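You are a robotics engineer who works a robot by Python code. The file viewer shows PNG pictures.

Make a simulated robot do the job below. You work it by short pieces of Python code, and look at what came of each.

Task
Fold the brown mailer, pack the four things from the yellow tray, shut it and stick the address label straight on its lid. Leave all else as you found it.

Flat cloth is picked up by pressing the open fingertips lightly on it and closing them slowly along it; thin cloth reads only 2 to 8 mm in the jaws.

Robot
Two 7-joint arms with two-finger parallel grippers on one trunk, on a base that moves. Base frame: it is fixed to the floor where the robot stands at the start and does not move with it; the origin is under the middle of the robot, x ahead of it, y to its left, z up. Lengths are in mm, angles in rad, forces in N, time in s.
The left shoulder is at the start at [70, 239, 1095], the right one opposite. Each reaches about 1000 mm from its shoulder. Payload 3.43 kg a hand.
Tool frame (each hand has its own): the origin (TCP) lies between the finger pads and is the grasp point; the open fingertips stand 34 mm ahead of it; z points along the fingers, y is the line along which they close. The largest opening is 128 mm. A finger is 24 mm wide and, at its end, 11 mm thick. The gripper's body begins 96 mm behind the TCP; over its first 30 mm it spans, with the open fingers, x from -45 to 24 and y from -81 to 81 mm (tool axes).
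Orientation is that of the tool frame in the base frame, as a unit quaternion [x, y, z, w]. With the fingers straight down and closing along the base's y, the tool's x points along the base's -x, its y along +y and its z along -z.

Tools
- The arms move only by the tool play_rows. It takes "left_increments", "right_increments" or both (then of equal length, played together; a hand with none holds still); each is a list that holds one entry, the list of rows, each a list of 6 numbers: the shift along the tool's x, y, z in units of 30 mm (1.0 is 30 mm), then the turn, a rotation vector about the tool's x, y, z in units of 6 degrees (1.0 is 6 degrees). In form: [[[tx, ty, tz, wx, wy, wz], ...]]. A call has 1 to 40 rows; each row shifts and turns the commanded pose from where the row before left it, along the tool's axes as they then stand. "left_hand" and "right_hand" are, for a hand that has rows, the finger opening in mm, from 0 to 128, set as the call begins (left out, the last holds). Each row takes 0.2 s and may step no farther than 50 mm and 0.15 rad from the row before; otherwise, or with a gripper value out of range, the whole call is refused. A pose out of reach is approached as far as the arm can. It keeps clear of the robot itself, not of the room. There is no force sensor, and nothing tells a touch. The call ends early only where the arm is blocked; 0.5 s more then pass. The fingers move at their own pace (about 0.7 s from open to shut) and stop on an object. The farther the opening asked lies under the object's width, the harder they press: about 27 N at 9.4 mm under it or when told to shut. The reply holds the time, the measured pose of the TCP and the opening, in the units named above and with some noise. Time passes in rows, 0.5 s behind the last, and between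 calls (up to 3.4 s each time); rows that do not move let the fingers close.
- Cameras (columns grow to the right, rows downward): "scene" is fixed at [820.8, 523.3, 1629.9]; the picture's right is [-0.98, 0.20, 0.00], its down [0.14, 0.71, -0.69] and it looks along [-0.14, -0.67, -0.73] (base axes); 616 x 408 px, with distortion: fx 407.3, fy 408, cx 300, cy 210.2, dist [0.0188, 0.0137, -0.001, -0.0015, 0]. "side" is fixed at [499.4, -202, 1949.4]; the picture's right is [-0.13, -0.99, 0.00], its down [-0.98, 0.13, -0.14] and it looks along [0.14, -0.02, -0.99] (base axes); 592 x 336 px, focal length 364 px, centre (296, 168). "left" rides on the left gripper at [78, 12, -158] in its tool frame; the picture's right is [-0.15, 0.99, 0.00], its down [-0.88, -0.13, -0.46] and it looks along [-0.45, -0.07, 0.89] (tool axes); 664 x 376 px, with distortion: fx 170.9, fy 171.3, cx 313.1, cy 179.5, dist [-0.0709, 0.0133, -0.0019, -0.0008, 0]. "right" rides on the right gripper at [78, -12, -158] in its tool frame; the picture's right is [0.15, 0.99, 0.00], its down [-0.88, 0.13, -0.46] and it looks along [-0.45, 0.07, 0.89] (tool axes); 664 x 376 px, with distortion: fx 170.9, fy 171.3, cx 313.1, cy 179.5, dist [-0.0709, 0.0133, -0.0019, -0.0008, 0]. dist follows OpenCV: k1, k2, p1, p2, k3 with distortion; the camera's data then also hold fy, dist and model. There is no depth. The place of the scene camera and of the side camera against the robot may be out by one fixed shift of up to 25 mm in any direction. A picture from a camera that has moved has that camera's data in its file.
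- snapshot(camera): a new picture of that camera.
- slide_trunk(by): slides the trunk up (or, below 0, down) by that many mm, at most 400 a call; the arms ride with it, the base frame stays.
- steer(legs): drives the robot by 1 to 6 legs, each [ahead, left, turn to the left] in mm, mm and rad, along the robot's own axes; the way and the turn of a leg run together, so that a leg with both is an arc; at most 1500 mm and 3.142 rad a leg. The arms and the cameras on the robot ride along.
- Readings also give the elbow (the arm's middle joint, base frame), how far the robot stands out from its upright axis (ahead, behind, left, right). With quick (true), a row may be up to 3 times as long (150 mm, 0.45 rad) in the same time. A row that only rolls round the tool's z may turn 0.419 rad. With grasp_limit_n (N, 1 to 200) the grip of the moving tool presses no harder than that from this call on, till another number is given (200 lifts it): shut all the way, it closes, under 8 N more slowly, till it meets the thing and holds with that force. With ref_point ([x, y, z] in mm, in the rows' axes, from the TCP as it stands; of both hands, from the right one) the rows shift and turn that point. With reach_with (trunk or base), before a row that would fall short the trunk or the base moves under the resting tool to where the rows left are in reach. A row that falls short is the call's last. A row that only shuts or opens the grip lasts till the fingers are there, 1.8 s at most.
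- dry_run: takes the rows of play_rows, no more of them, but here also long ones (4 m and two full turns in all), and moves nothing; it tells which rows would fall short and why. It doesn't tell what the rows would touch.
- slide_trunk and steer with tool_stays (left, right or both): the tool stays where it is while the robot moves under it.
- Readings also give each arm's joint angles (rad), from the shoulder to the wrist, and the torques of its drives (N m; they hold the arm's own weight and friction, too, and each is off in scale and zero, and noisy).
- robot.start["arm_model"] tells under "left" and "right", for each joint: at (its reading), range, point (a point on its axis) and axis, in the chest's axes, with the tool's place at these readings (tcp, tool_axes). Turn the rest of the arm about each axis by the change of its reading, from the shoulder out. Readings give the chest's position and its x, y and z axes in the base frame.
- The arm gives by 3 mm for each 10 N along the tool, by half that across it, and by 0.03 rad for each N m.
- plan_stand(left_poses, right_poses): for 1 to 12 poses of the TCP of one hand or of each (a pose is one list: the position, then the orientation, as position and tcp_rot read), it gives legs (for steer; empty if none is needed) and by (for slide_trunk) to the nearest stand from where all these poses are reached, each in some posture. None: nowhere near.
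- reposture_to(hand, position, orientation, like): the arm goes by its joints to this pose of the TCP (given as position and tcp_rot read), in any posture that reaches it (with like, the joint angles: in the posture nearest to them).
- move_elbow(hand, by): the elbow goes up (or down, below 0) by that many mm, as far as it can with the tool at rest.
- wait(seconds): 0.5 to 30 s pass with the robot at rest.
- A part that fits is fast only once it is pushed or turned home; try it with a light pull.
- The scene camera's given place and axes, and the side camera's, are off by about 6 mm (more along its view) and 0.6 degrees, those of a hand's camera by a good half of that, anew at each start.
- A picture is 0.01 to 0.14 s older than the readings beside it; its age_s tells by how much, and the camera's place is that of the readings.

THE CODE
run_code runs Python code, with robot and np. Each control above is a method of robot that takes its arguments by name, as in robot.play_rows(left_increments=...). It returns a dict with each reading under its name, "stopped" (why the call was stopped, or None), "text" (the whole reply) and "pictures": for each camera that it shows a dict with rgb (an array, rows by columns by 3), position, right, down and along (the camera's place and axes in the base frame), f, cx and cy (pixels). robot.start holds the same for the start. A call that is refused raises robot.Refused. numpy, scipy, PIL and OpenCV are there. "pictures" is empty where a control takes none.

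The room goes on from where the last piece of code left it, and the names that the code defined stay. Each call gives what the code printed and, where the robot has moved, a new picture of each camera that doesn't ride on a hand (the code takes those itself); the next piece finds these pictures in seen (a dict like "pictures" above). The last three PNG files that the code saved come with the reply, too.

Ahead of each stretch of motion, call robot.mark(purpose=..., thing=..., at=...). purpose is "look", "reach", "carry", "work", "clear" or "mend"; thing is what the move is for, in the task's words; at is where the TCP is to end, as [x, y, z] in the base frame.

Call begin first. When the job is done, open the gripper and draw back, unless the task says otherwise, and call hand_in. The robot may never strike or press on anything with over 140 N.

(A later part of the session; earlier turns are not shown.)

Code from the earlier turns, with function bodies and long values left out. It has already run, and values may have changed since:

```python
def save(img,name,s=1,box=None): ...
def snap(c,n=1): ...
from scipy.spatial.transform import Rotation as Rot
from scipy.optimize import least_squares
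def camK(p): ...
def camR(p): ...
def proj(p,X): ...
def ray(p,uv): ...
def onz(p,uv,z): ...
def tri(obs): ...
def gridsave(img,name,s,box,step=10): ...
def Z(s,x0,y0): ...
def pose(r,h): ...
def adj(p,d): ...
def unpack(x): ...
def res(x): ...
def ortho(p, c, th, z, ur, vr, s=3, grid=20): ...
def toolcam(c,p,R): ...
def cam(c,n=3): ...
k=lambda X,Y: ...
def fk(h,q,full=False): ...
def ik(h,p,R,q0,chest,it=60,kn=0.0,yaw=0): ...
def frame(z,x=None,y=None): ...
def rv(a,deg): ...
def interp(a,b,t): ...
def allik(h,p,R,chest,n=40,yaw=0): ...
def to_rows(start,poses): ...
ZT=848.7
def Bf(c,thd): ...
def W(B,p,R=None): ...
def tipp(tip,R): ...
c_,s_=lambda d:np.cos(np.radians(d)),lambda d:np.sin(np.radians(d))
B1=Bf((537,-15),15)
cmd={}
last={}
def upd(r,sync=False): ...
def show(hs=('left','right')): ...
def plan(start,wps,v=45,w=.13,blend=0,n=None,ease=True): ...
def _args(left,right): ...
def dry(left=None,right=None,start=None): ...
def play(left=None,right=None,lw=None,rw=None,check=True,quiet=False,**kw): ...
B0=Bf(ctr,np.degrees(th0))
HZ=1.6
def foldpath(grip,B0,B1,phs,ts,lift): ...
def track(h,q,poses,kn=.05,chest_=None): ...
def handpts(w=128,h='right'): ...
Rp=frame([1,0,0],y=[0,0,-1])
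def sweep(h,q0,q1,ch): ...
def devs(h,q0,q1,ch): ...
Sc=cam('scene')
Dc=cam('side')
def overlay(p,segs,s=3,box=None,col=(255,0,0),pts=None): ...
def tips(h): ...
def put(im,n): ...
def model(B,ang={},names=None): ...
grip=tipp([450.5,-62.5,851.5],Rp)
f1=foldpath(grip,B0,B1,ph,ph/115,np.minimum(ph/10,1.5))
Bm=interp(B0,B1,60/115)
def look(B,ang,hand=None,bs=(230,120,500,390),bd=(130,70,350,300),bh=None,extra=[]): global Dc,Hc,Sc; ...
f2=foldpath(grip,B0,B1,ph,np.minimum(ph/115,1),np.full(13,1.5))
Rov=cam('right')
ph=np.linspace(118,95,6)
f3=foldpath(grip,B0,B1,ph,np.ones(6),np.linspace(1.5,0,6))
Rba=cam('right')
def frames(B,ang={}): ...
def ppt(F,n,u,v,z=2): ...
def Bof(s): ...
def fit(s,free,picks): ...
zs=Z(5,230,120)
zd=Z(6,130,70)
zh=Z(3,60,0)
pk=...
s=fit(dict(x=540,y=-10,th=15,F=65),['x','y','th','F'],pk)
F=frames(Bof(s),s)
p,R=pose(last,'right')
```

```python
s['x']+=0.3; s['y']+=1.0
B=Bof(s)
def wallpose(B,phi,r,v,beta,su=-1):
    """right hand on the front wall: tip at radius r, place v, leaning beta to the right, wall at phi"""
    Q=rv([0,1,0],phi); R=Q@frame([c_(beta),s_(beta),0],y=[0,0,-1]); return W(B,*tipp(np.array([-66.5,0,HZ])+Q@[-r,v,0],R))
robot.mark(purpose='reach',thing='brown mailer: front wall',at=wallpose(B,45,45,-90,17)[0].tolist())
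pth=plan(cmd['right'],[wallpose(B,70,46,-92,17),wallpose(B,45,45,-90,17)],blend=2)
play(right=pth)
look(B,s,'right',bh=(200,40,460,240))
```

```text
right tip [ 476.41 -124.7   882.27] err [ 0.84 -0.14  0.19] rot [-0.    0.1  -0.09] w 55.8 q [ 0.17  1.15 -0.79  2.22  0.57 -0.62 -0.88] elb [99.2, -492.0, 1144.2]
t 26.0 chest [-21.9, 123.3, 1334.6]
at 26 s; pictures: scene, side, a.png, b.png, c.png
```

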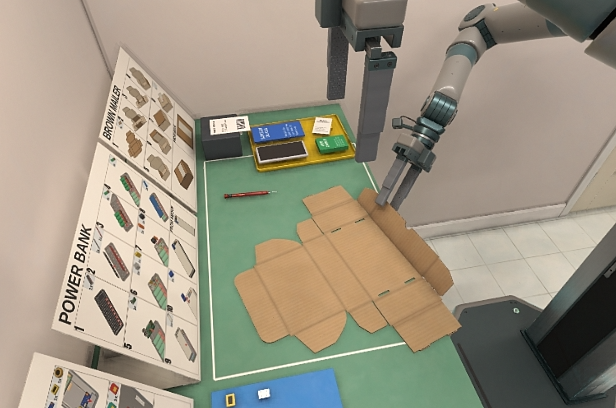

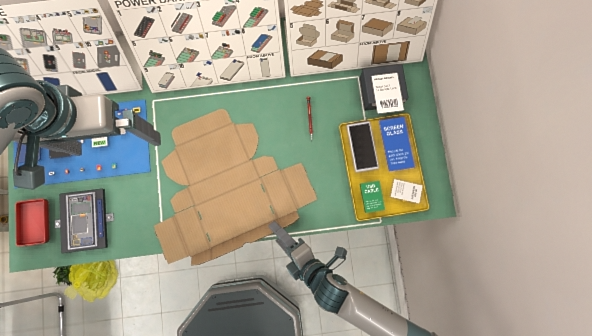

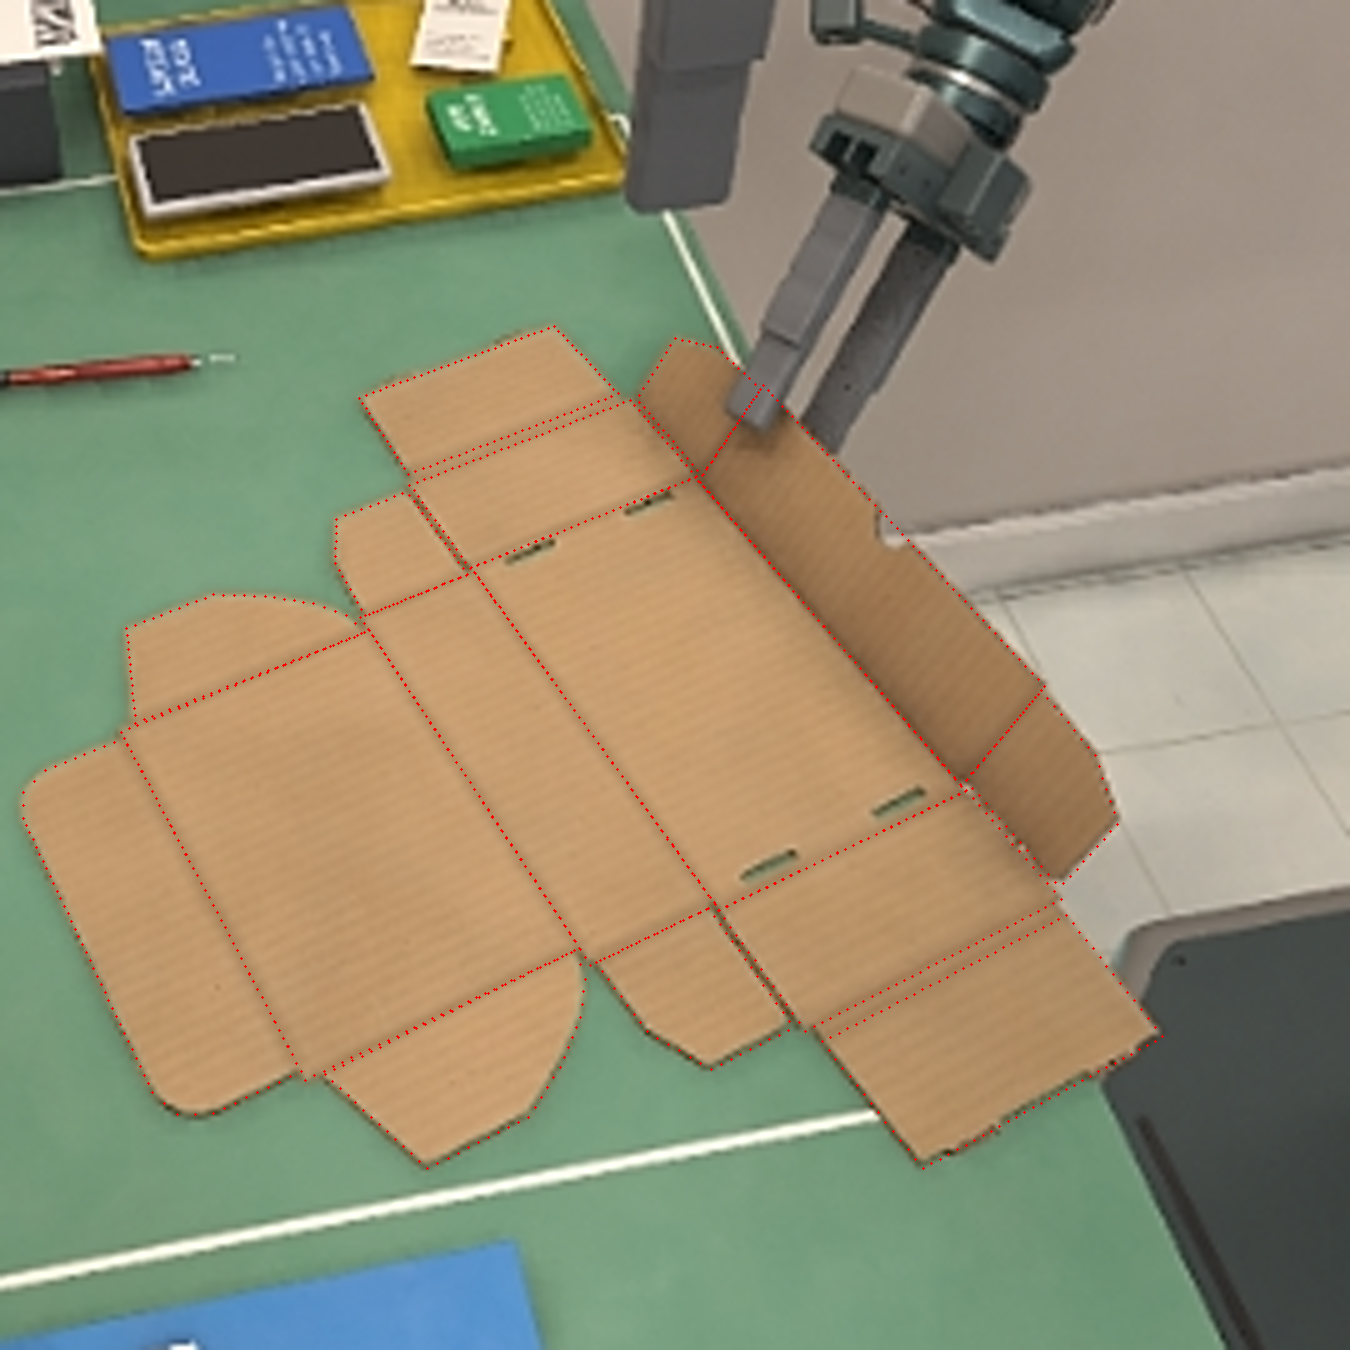

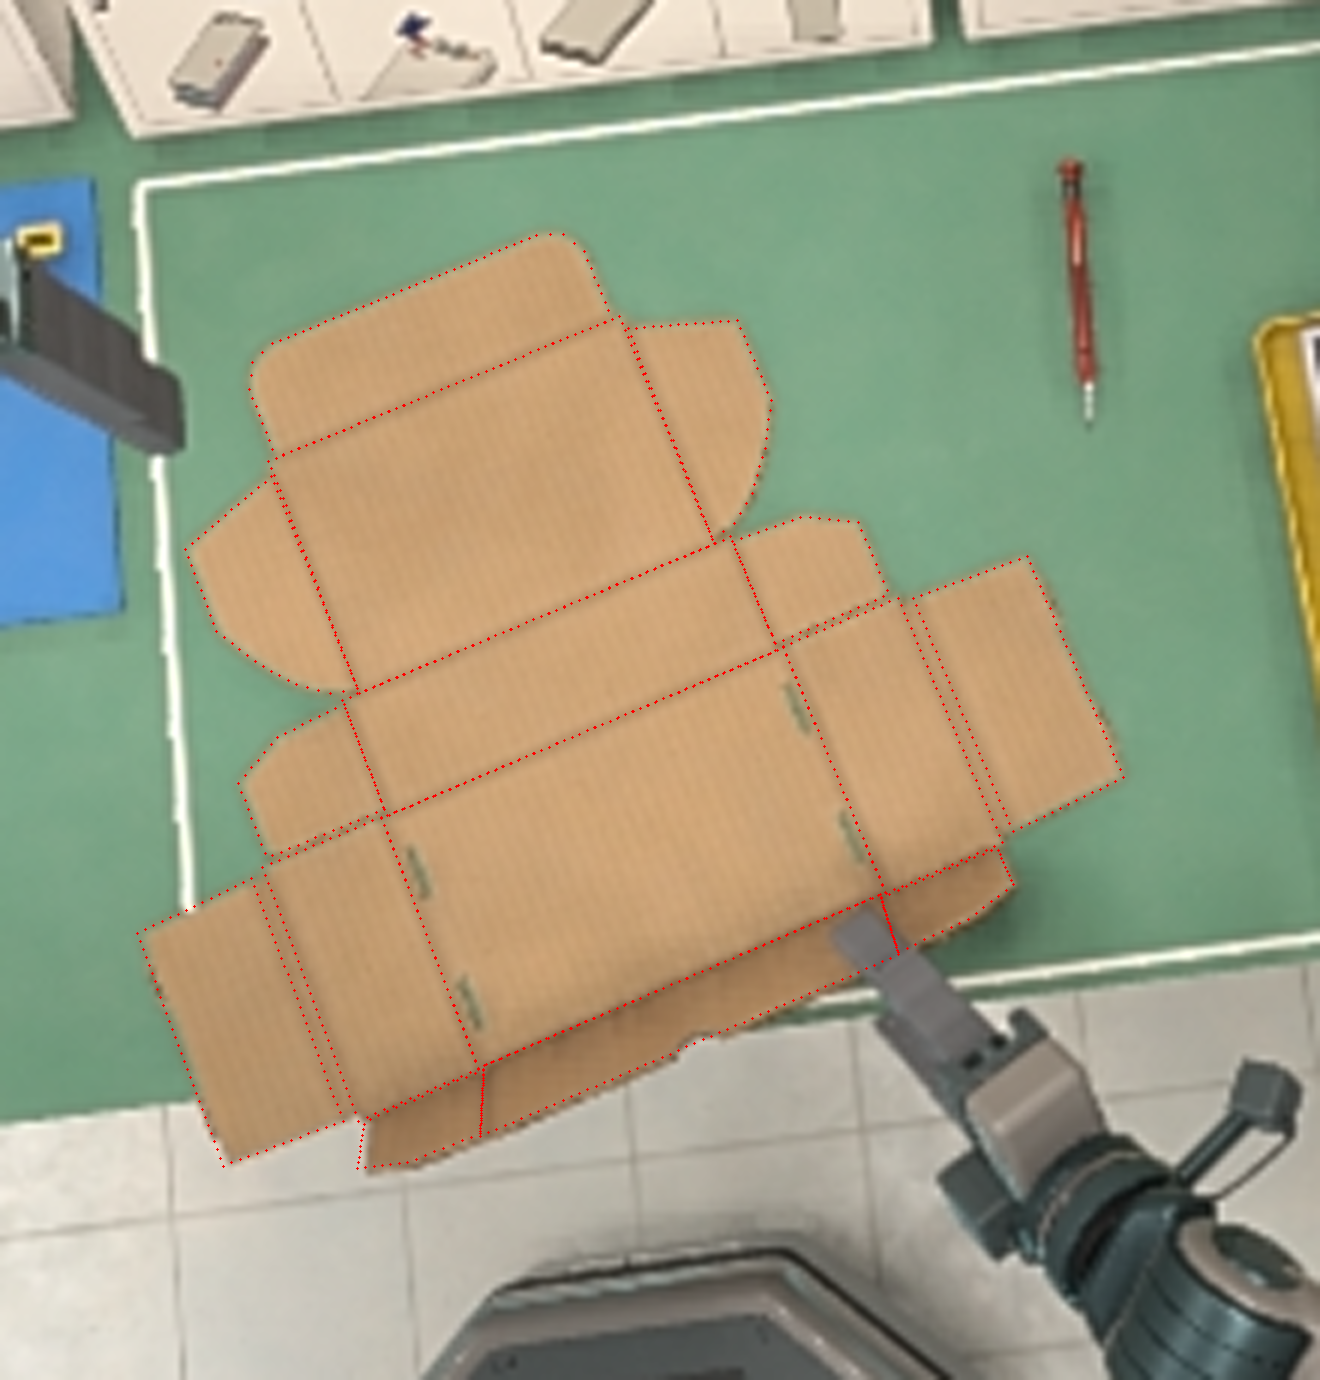

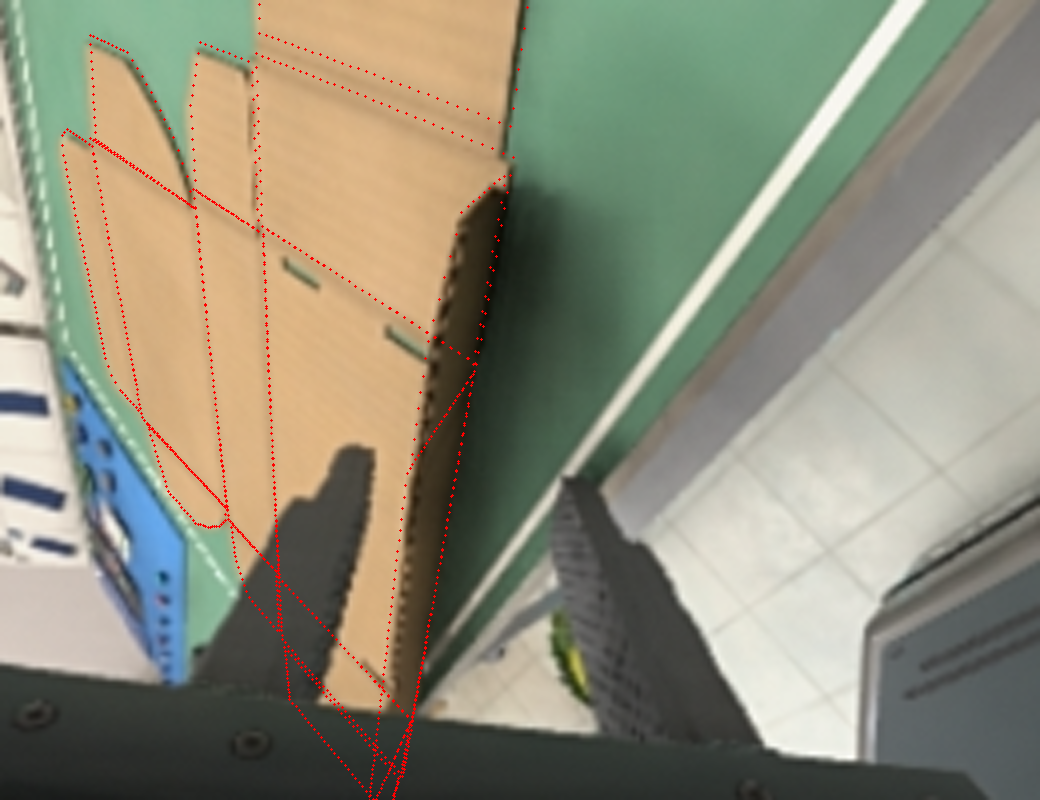

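```python
XE=452.5
s['F']=59.5; B=Bof(s); GR=(41,-34,17)
def seesaw(alpha,d,y):
    Q=rv([0,1,0],-alpha); return np.array([XE,y,ZT])+Q@[66.5-d,0,0],Q
g1=wallpose(B,59.5,*GR)
p1=plan(cmd['right'],[wallpose(B,57,44,-75,17),g1],blend=1)
Bs0=seesaw(0,42,-10); Bs0=(Bs0[0]+[0,0,1],Bs0[1])
p2=[wallpose(interp((B[0]+[0,0,1],B[1]),Bs0,t),59.5+t*(100-59.5),*GR) for t in np.linspace(0,1,8)]
p2+=[wallpose(seesaw(44*t,42,-10),100+52*t,*GR) for t in np.linspace(0,1,9)[1:]]
p2=plan(g1,p2,v=22,w=.1,blend=1)
print(len(p1),len(p2),dry(right=p1+p2))
Q,e,m,dq,EL=track('right',np.array(last['right_joint angles']),p1+p2,kn=0); print(e,m,Q[-1],EL[:,1].min())
```

```text
5 12 every row is in reach
1.695799625036124e-08 0.2642213023751938 [ 0.69  0.69 -0.95  1.83  1.38 -1.65 -0.59] -493.48219558454406
at 26 s; pictures: scene, side
```

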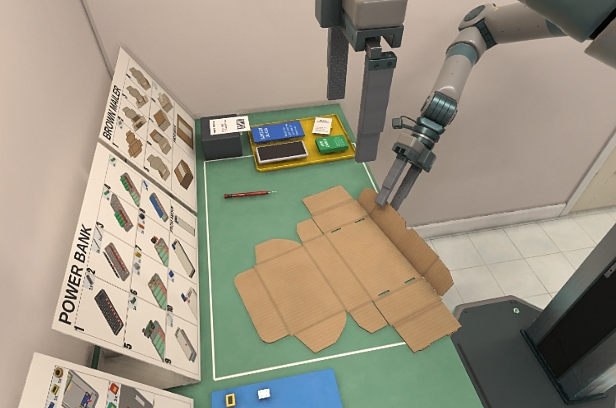

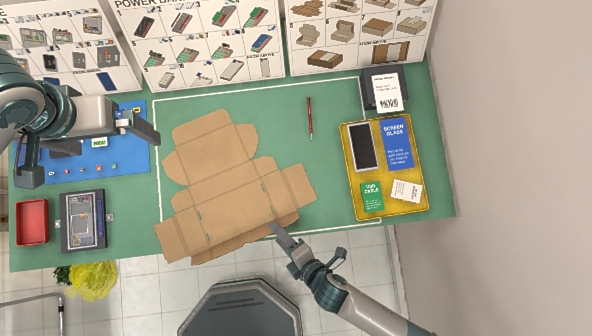

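```python
def ss(n): t=np.arange(1,n+1)/n; return t*t*(3-2*t)
robot.mark(purpose='reach',thing='brown mailer: front wall',at=g1[0].tolist())
play(right=p1,quiet=True); play(right=[g1],rw=0)
p2=[wallpose(interp((B[0]+[0,0,1],B[1]),Bs0,t),59.5+t*(100-59.5),*GR) for t in ss(10)]
p2+=[wallpose(seesaw(44*t,42,-10),100+52*t,*GR) for t in ss(9)]
robot.mark(purpose='work',thing='brown mailer: crease of the front wall',at=p2[-1][0].tolist())
play(right=p2); print(last['right_joint torques'])
look(seesaw(44,42,-10),{'F':152},'right',bs=(250,100,520,390),bd=(120,90,350,310))
```

```text
right tip [469.94 -67.9  885.74] err [-0.75 -0.29  0.06] rot [ 0.18 -0.04 -0.08] w 2.4 q [ 0.43  0.98 -0.89  2.26  0.78 -1.04 -0.86] elb [171.9, -454.3, 1109.0]
t 28.1 chest [-21.7, 123.8, 1334.6]
right tip [427.21 -43.7  867.41] err [-6.19  0.34  7.61] rot [0.03 0.72 0.33] w 2.4 q [ 0.7   0.69 -0.95  1.85  1.4  -1.67 -0.57] elb [281.2, -367.6, 1084.7]
t 32.2 chest [-25.2, 124.2, 1335.0]
[14.78, 7.09, 3.9, -1.2, -3.46, 2.05, -0.34]
at 35 s; pictures: scene, side, a.png, b.png, c.png
```

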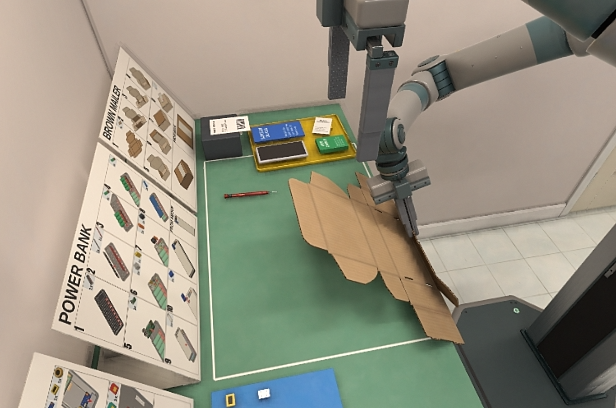

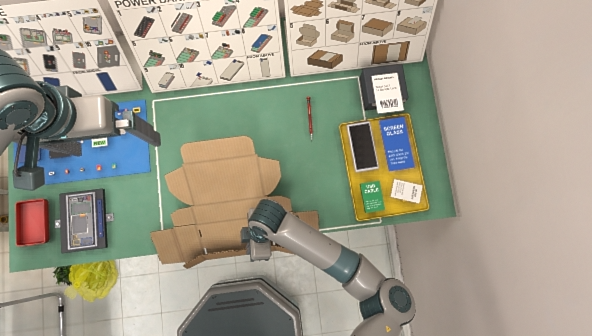

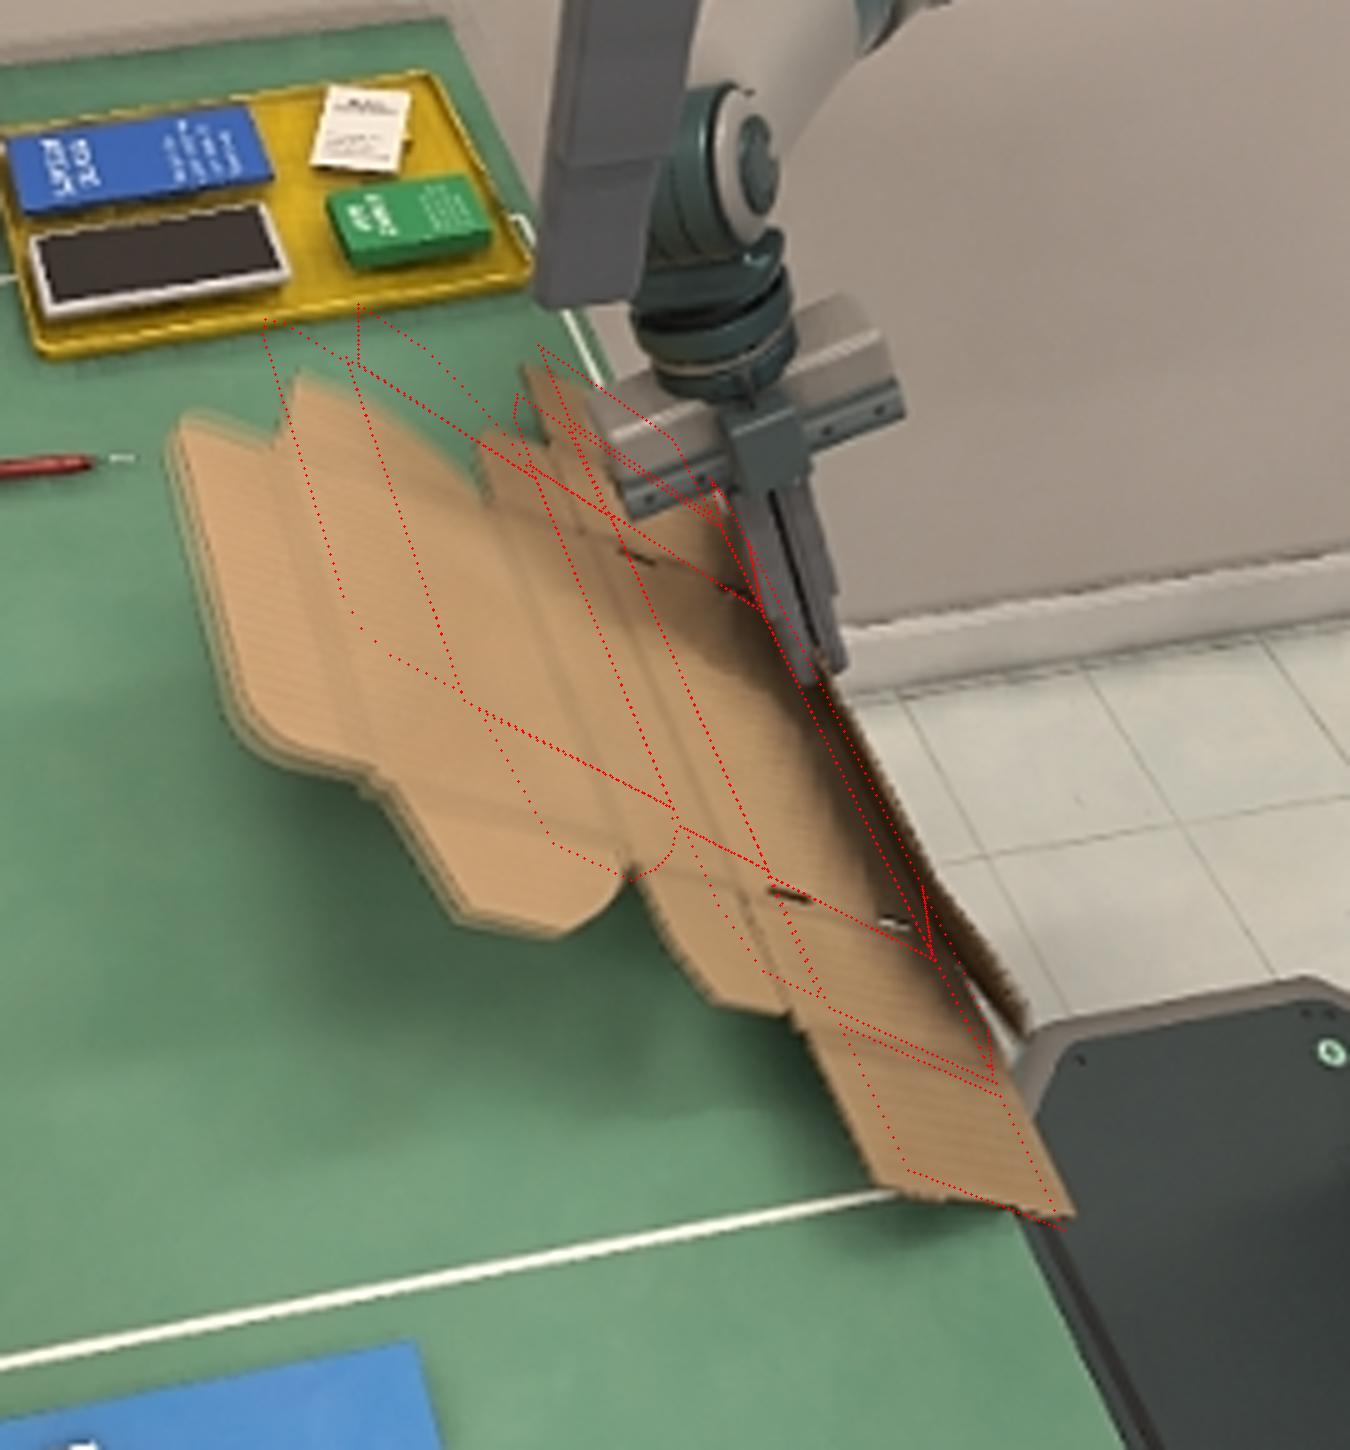

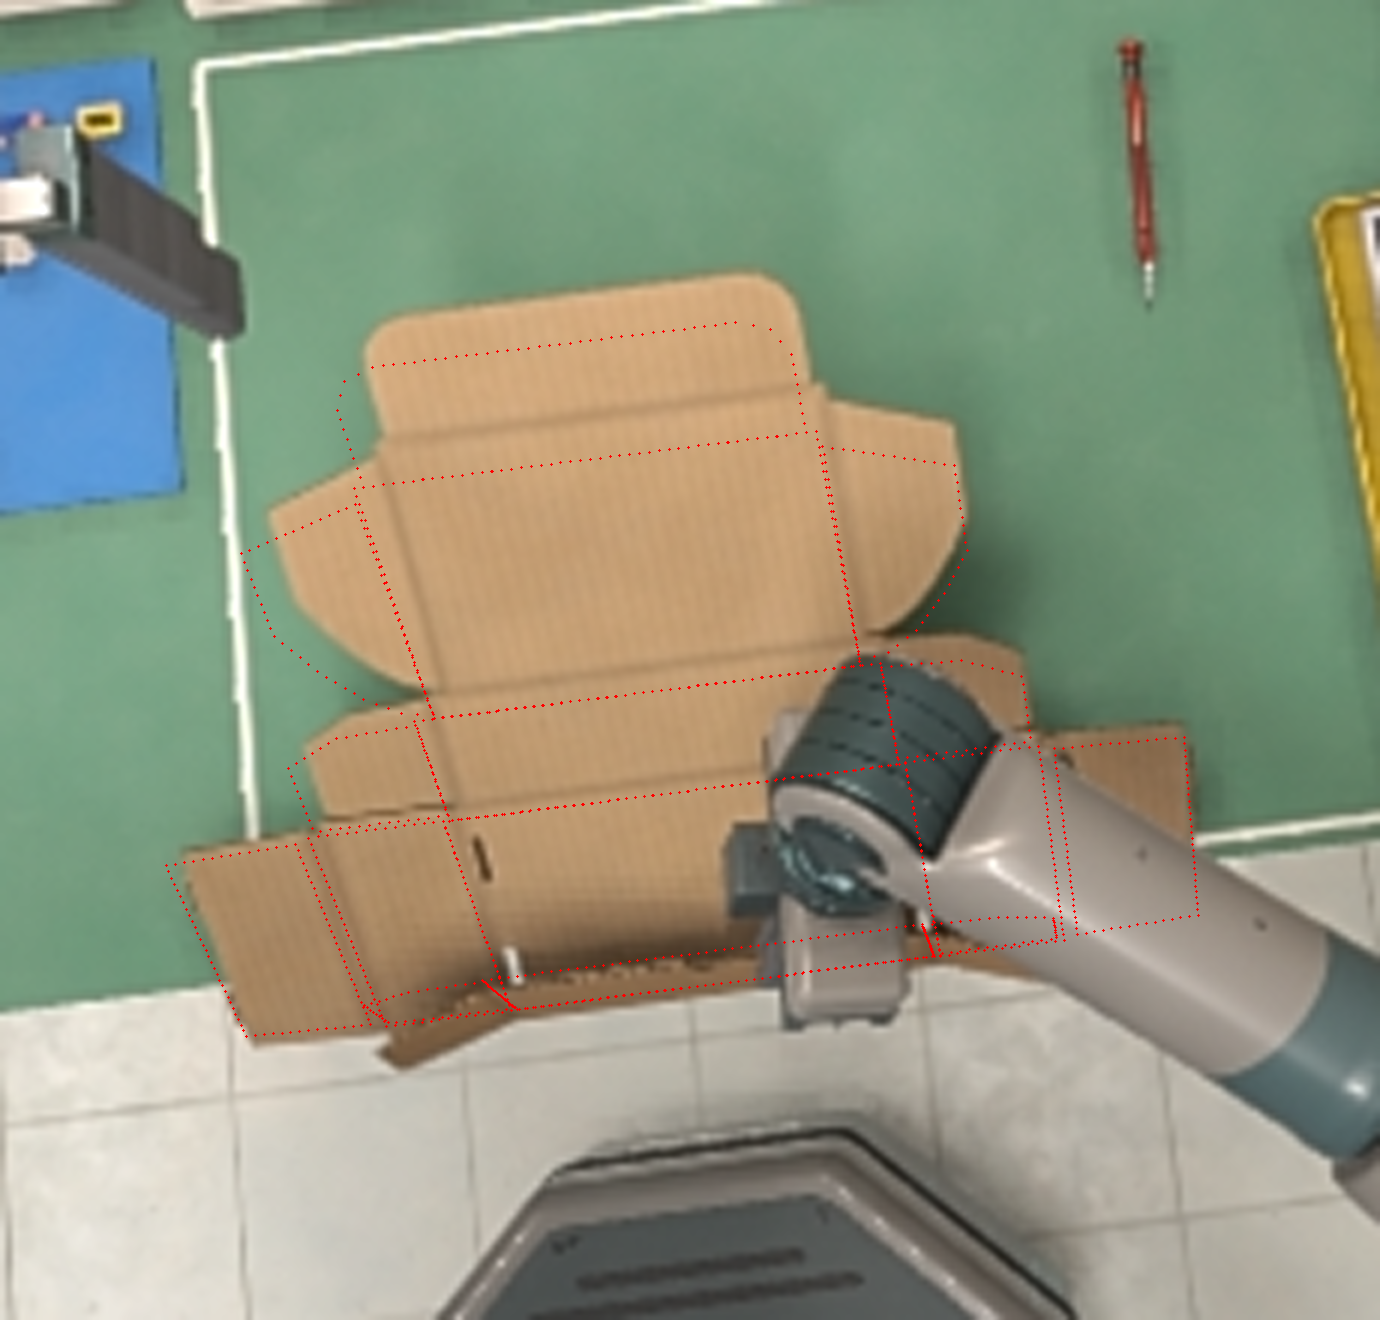

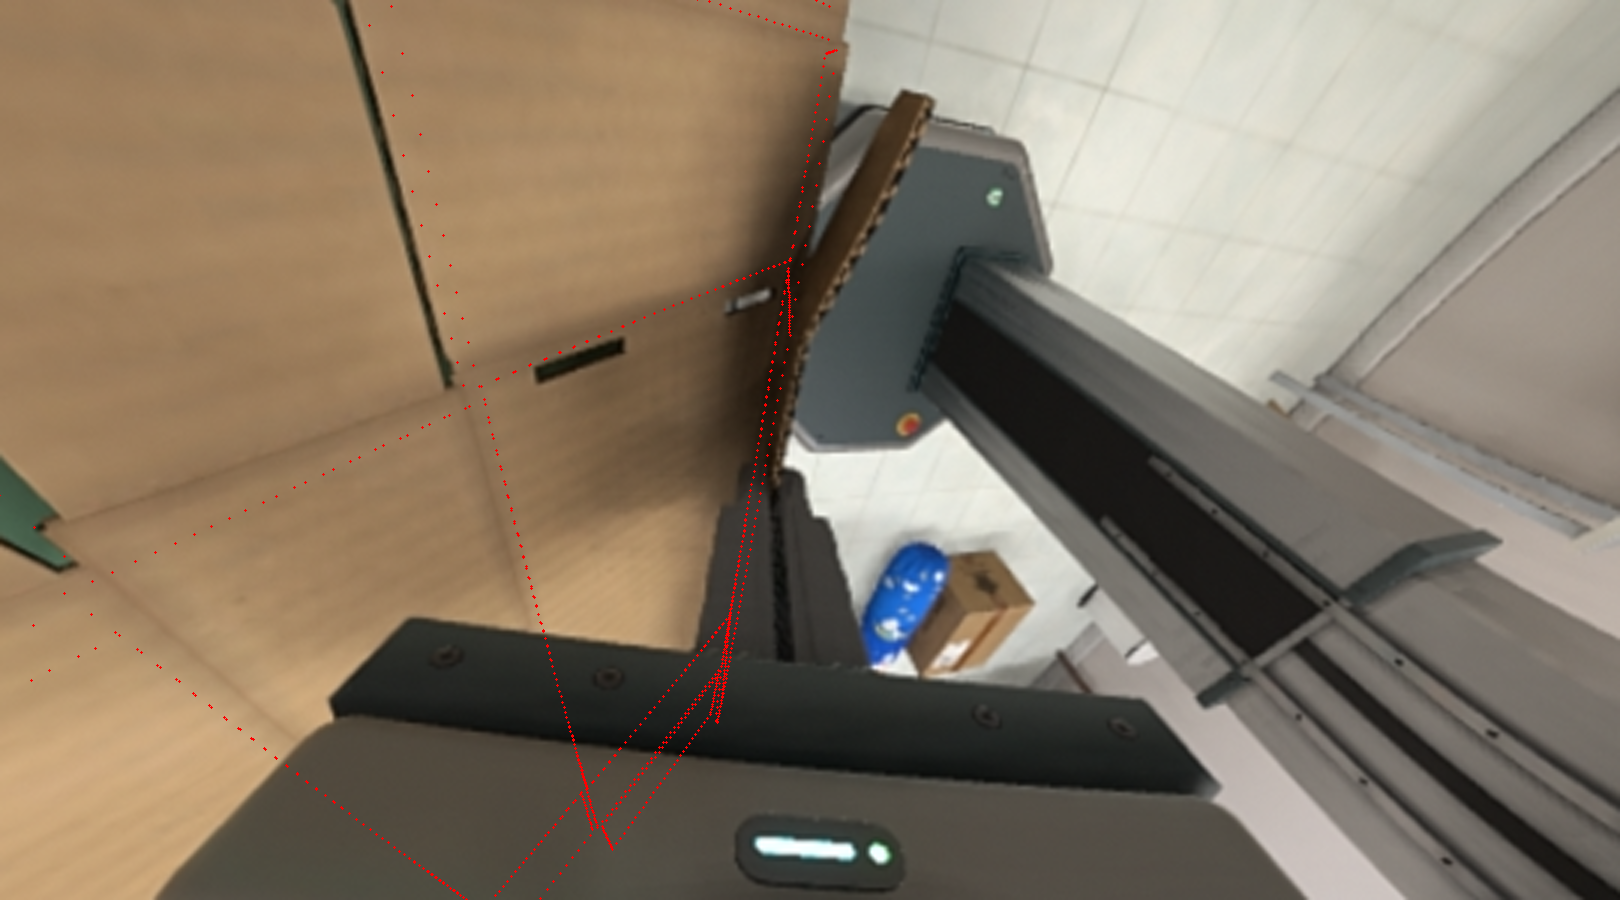

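```python
zs=Z(5,250,100); zd=Z(6,120,90); zh=Z(3,60,0)
pk=[(Sc,('base',35.5,102),zs(790,893)),(Sc,('base',-35.5,102),zs(893,922)),(Sc,('base',35.5,-102),zs(636,556)),(Sc,('iL',-61,240),zs(1077,1216)),(Sc,('iL',61,240),zs(880,1187)),
(Sc,('dL',233,151.5),zs(462,920)),(Sc,('dR',233,-151.5),zs(298,374)),(Dc,('base',35.5,102),zd(483,858)),(Dc,('base',-35.5,102),zd(513,965)),(Dc,('dL',233,151.5),zd(269,515)),(Dc,('dR',233,-151.5),zd(952,425)),
(Dc,('iL',61,240),zd(185,852)),(Dc,('iL',-61,240),zd(252,1047)),(Dc,('iR',61,-240),zd(1183,724)),(Hc,('base',35.5,-102),zh(580,360)),(Hc,('base',-35.5,-102),zh(749,300)),(Hc,('B',129.5,-105.5),zh(52,520))]
t_=fit(dict(x=470,y=-10,th=0,dz=15,pitch=-35,B=-5,lid=-3,oL=0,oR=0),['x','y','th','dz','pitch','B','lid','oL','oR'],pk)
print(np.degrees(np.arctan2(-pose(last,'right')[1][2,1],-pose(last,'right')[1][0,1])))
p3=[wallpose(seesaw(44*t,42,-10),100+52*t,*GR) for t in 1-.75*ss(6)]
robot.mark(purpose='work',thing='brown mailer: crease of the front wall',at=p3[-1][0].tolist())
play(right=p3); print(last['right_joint torques'])
look(seesaw(11,42,-10),{'F':113},'right',bs=(230,120,520,390),bd=(120,80,350,310))
```

```text
{'x': 470.9, 'y': -10.0, 'th': -0.3, 'dz': 12.0, 'pitch': -35.8, 'B': 5.7, 'lid': -15.3, 'oL': 0.4, 'oR': -1.0} 
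res [[0.5, 1.0], [0.9, 1.7], [1.2, 0.7], [-0.2, 2.0], [0.9, -0.1], [1.1, -0.5], [0.4, 0.6], [-0.8, -0.3], [-0.6, 1.0], [0.6, -2.4], [0.4, -0.8], [-1.7, -0.4], [-1.3, -0.3], [-0.2, 0.1], [-0.3, -3.7], [1.3, -1.0], [-0.3, 0.2]]
-18.715540684648932
right tip [419.46 -42.96 883.73] err [0.15 1.04 1.34] rot [0.02 0.29 0.11] w 2.4 q [ 0.68  0.75 -0.93  2.02  1.32 -1.62 -0.5 ] elb [266.1, -387.8, 1091.2]
t 36.1 chest [-21.3, 124.4, 1334.2]
[14.86, 8.4, 5.23, 3.43, 0.0, -0.11, 0.04]
at 36 s; pictures: scene, side, a.png, b.png, c.png
```

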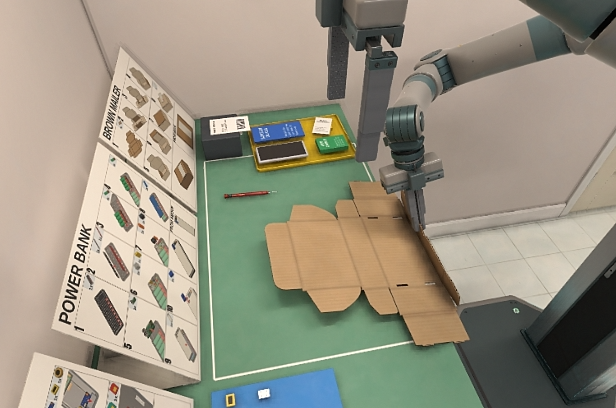

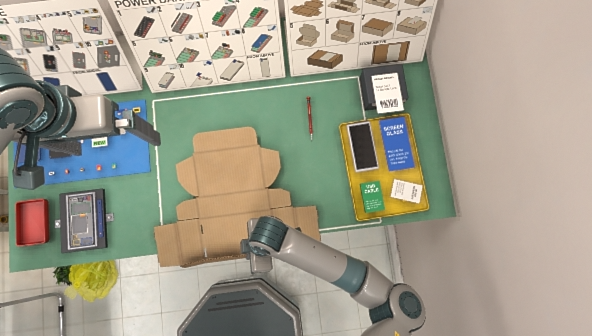

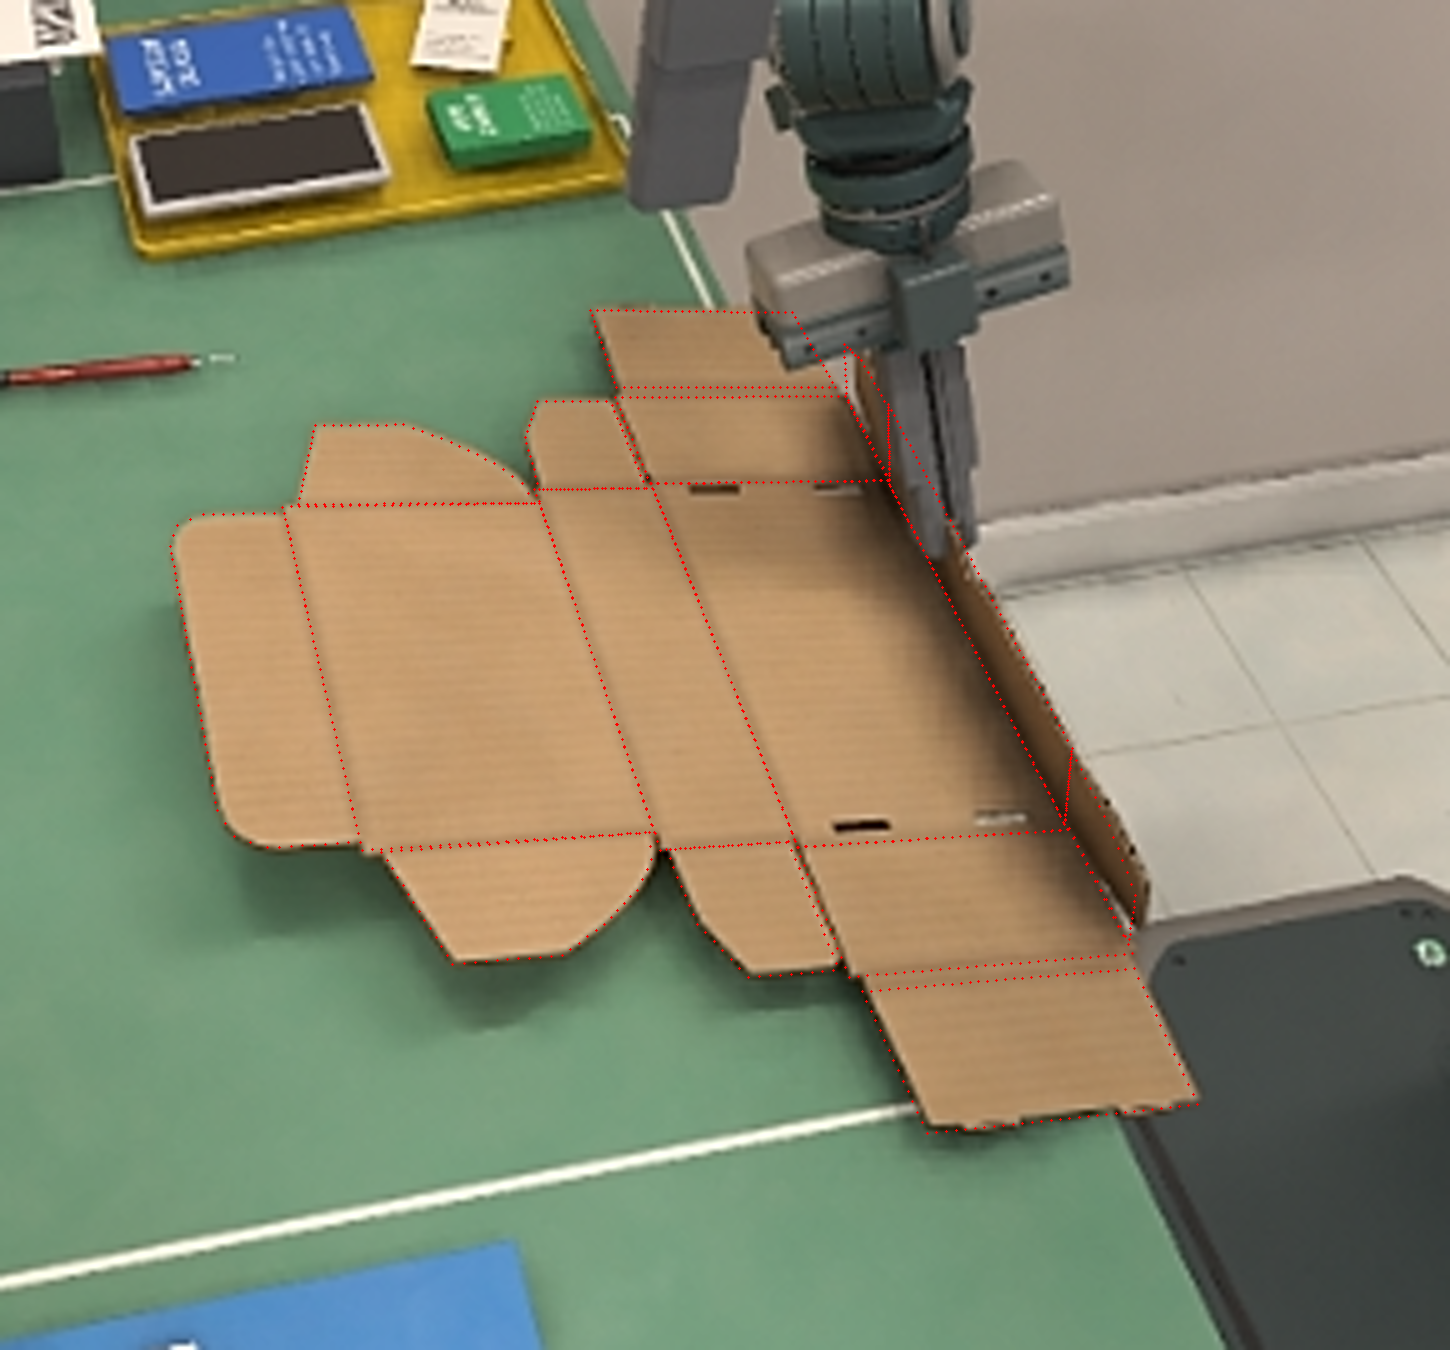

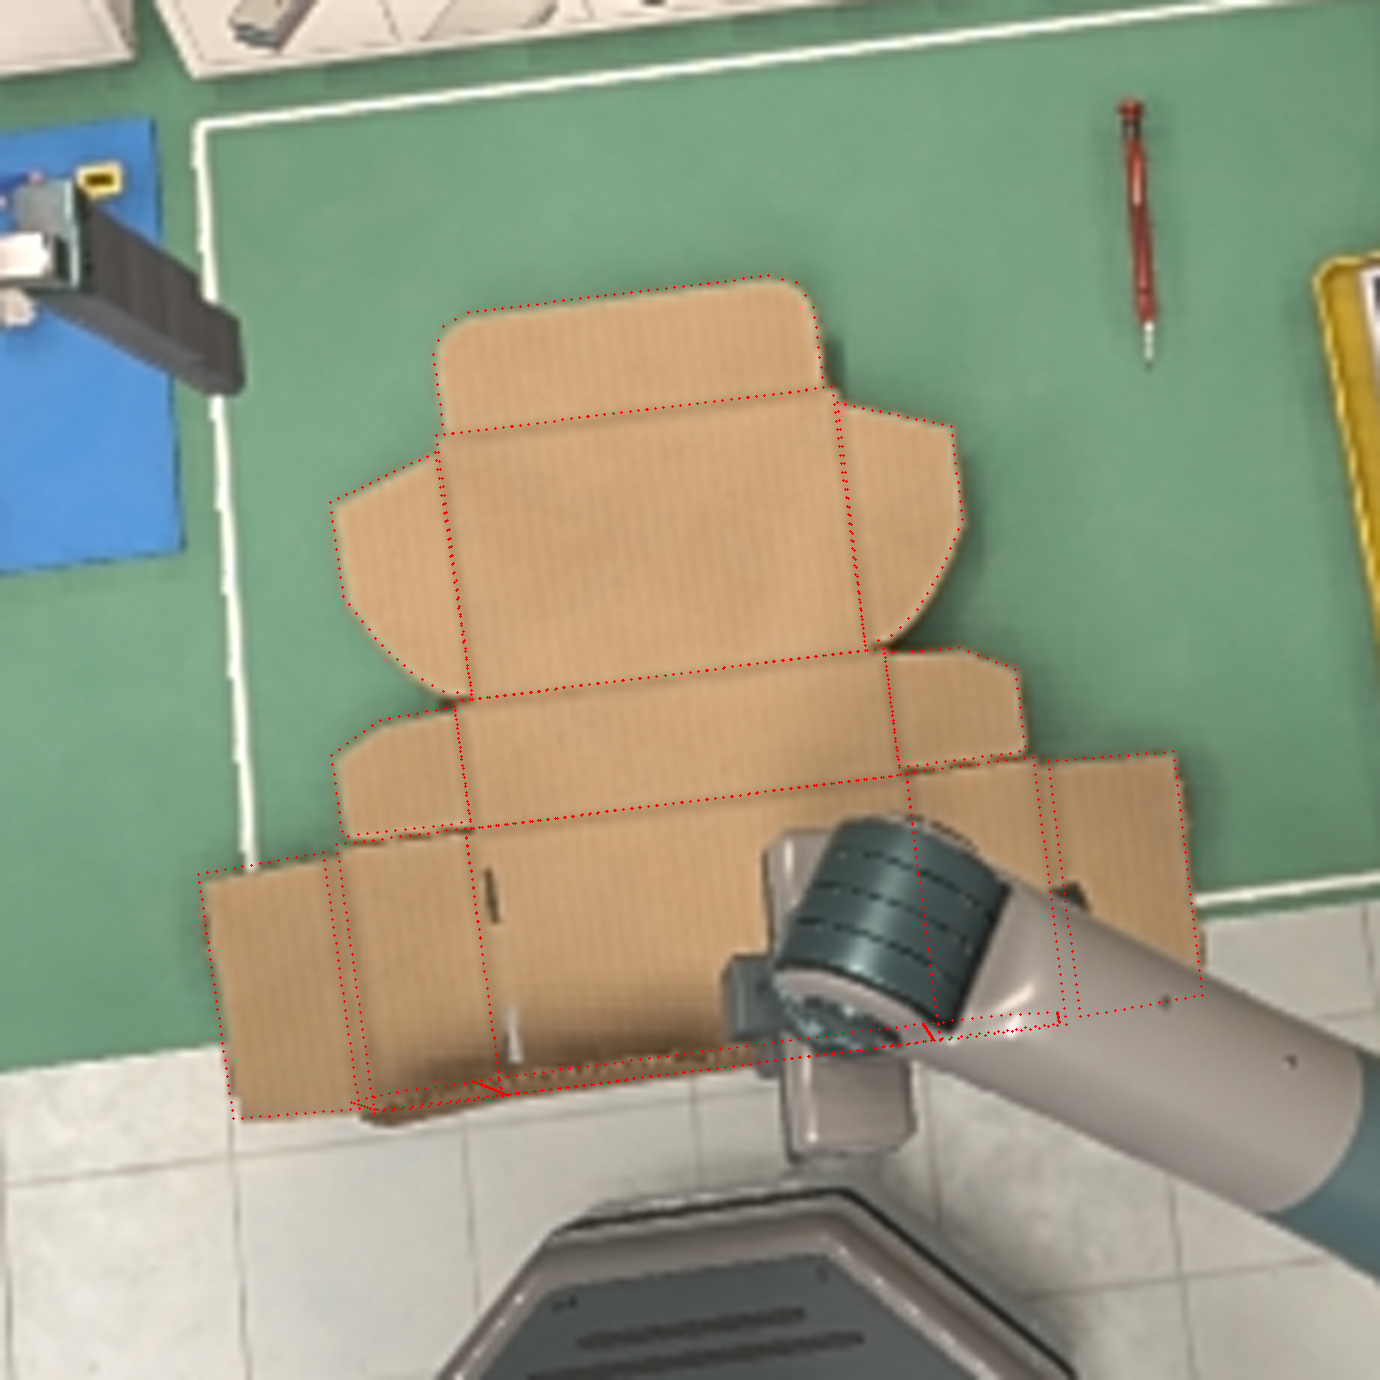

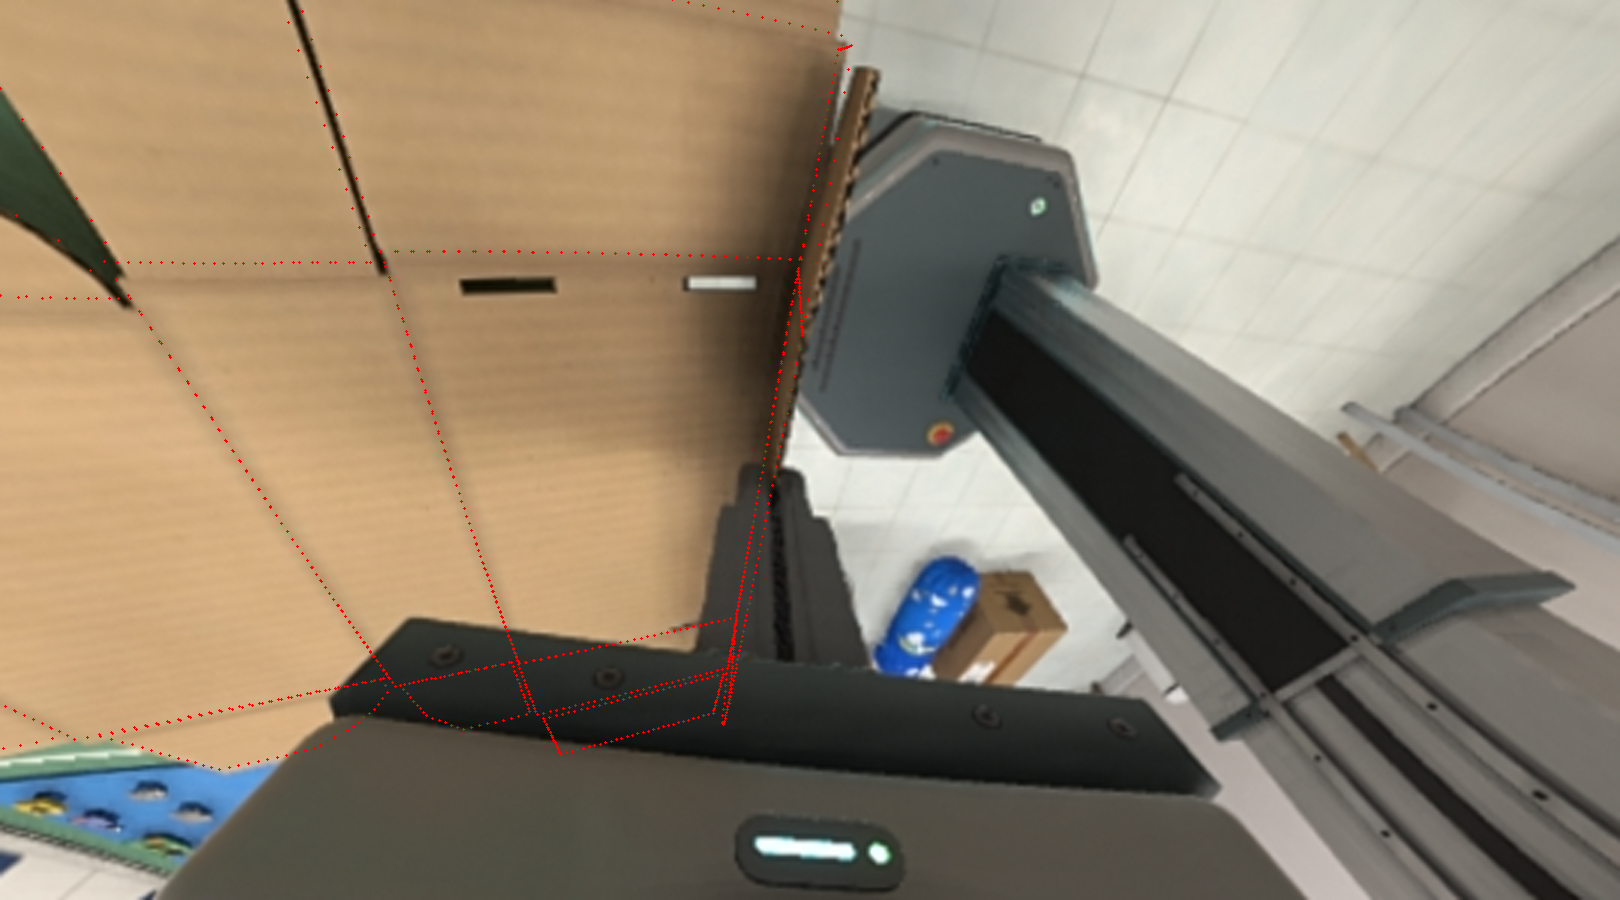

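```python
def tiltB(xf,y,alpha,th=0,dz=0):
    Q=rv([0,0,1],th)@rv([0,1,0],-alpha); return np.array([xf,y,ZT+HZ+dz])+Q@[66.5,0,-HZ],Q
def backpose(B,phi,r,v,gam,up=1,back=0):
    """left hand on the back wall's left end"""
    Q=rv([0,-1,0],phi); R=Q@frame([-s_(gam),-c_(gam),0],x=[up,0,0]); return W(B,*tipp(np.array([66.5,0,HZ])+Q@[r,v,0]-back*R[:,2],R))
ql=np.array(last['left_joint angles'])
for up in(1,-1):
    Bt=tiltB(475,-10,30); GL=(36,70,33 if up==1 else 28)
    preL=backpose(Bt,0,*GL,up,140); gL=backpose(Bt,0,*GL,up)
    fo=[backpose(tiltB(475,-10,30*max(0,1-ph/70)),ph,*GL,up) for ph in np.linspace(0,125,14)]
    print(up,'rot',np.degrees(Rot.from_matrix(cmd['left'][1].T@preL[1]).magnitude()))
    for o in allik('left',*preL,last['chest position'],16)[:4]:
        Q,e,m,dq,EL=track('left',o[1],plan(preL,[gL])+fo); print('   ',o[1],o[2].round(),'e %.3f m %.2f'%(e,m),Q[-4])
    a=plan(cmd['left'],[(np.array([660,260,1150.]),interp(cmd['left'],preL,.5)[1]),preL,gL],blend=3)
    print(dry(left=a+fo))
```

```text
1 rot 136.48643899014036
left hand would fall short: row 11, 12, 13, 14, 15, 16, 17, 18, 19, 20, 21, 22, 23, 24, 25 (row 11: joint 3, 6 at its end (1 is at the shoulder); short by 8.0 mm and 0.052 rad; another posture of the arm reaches the last pose; with reach_with the robot looks for a place from which the rows are in reach)
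-1 rot 90.02167973524635
left hand would fall short: row 9, 10, 11, 12, 13, 14, 15, 16, 17, 18, 19, 20, 21, 22, 23, 24, 25, 26, 27, 28, 29, 30, 31 (row 9: joint 7 at its end (1 is at the shoulder); short by 10.0 mm and 0.035 rad; another posture of the arm reaches the last pose; with reach_with the robot looks for a place from which the rows are in reach)
at 36 s; pictures: scene, side
```

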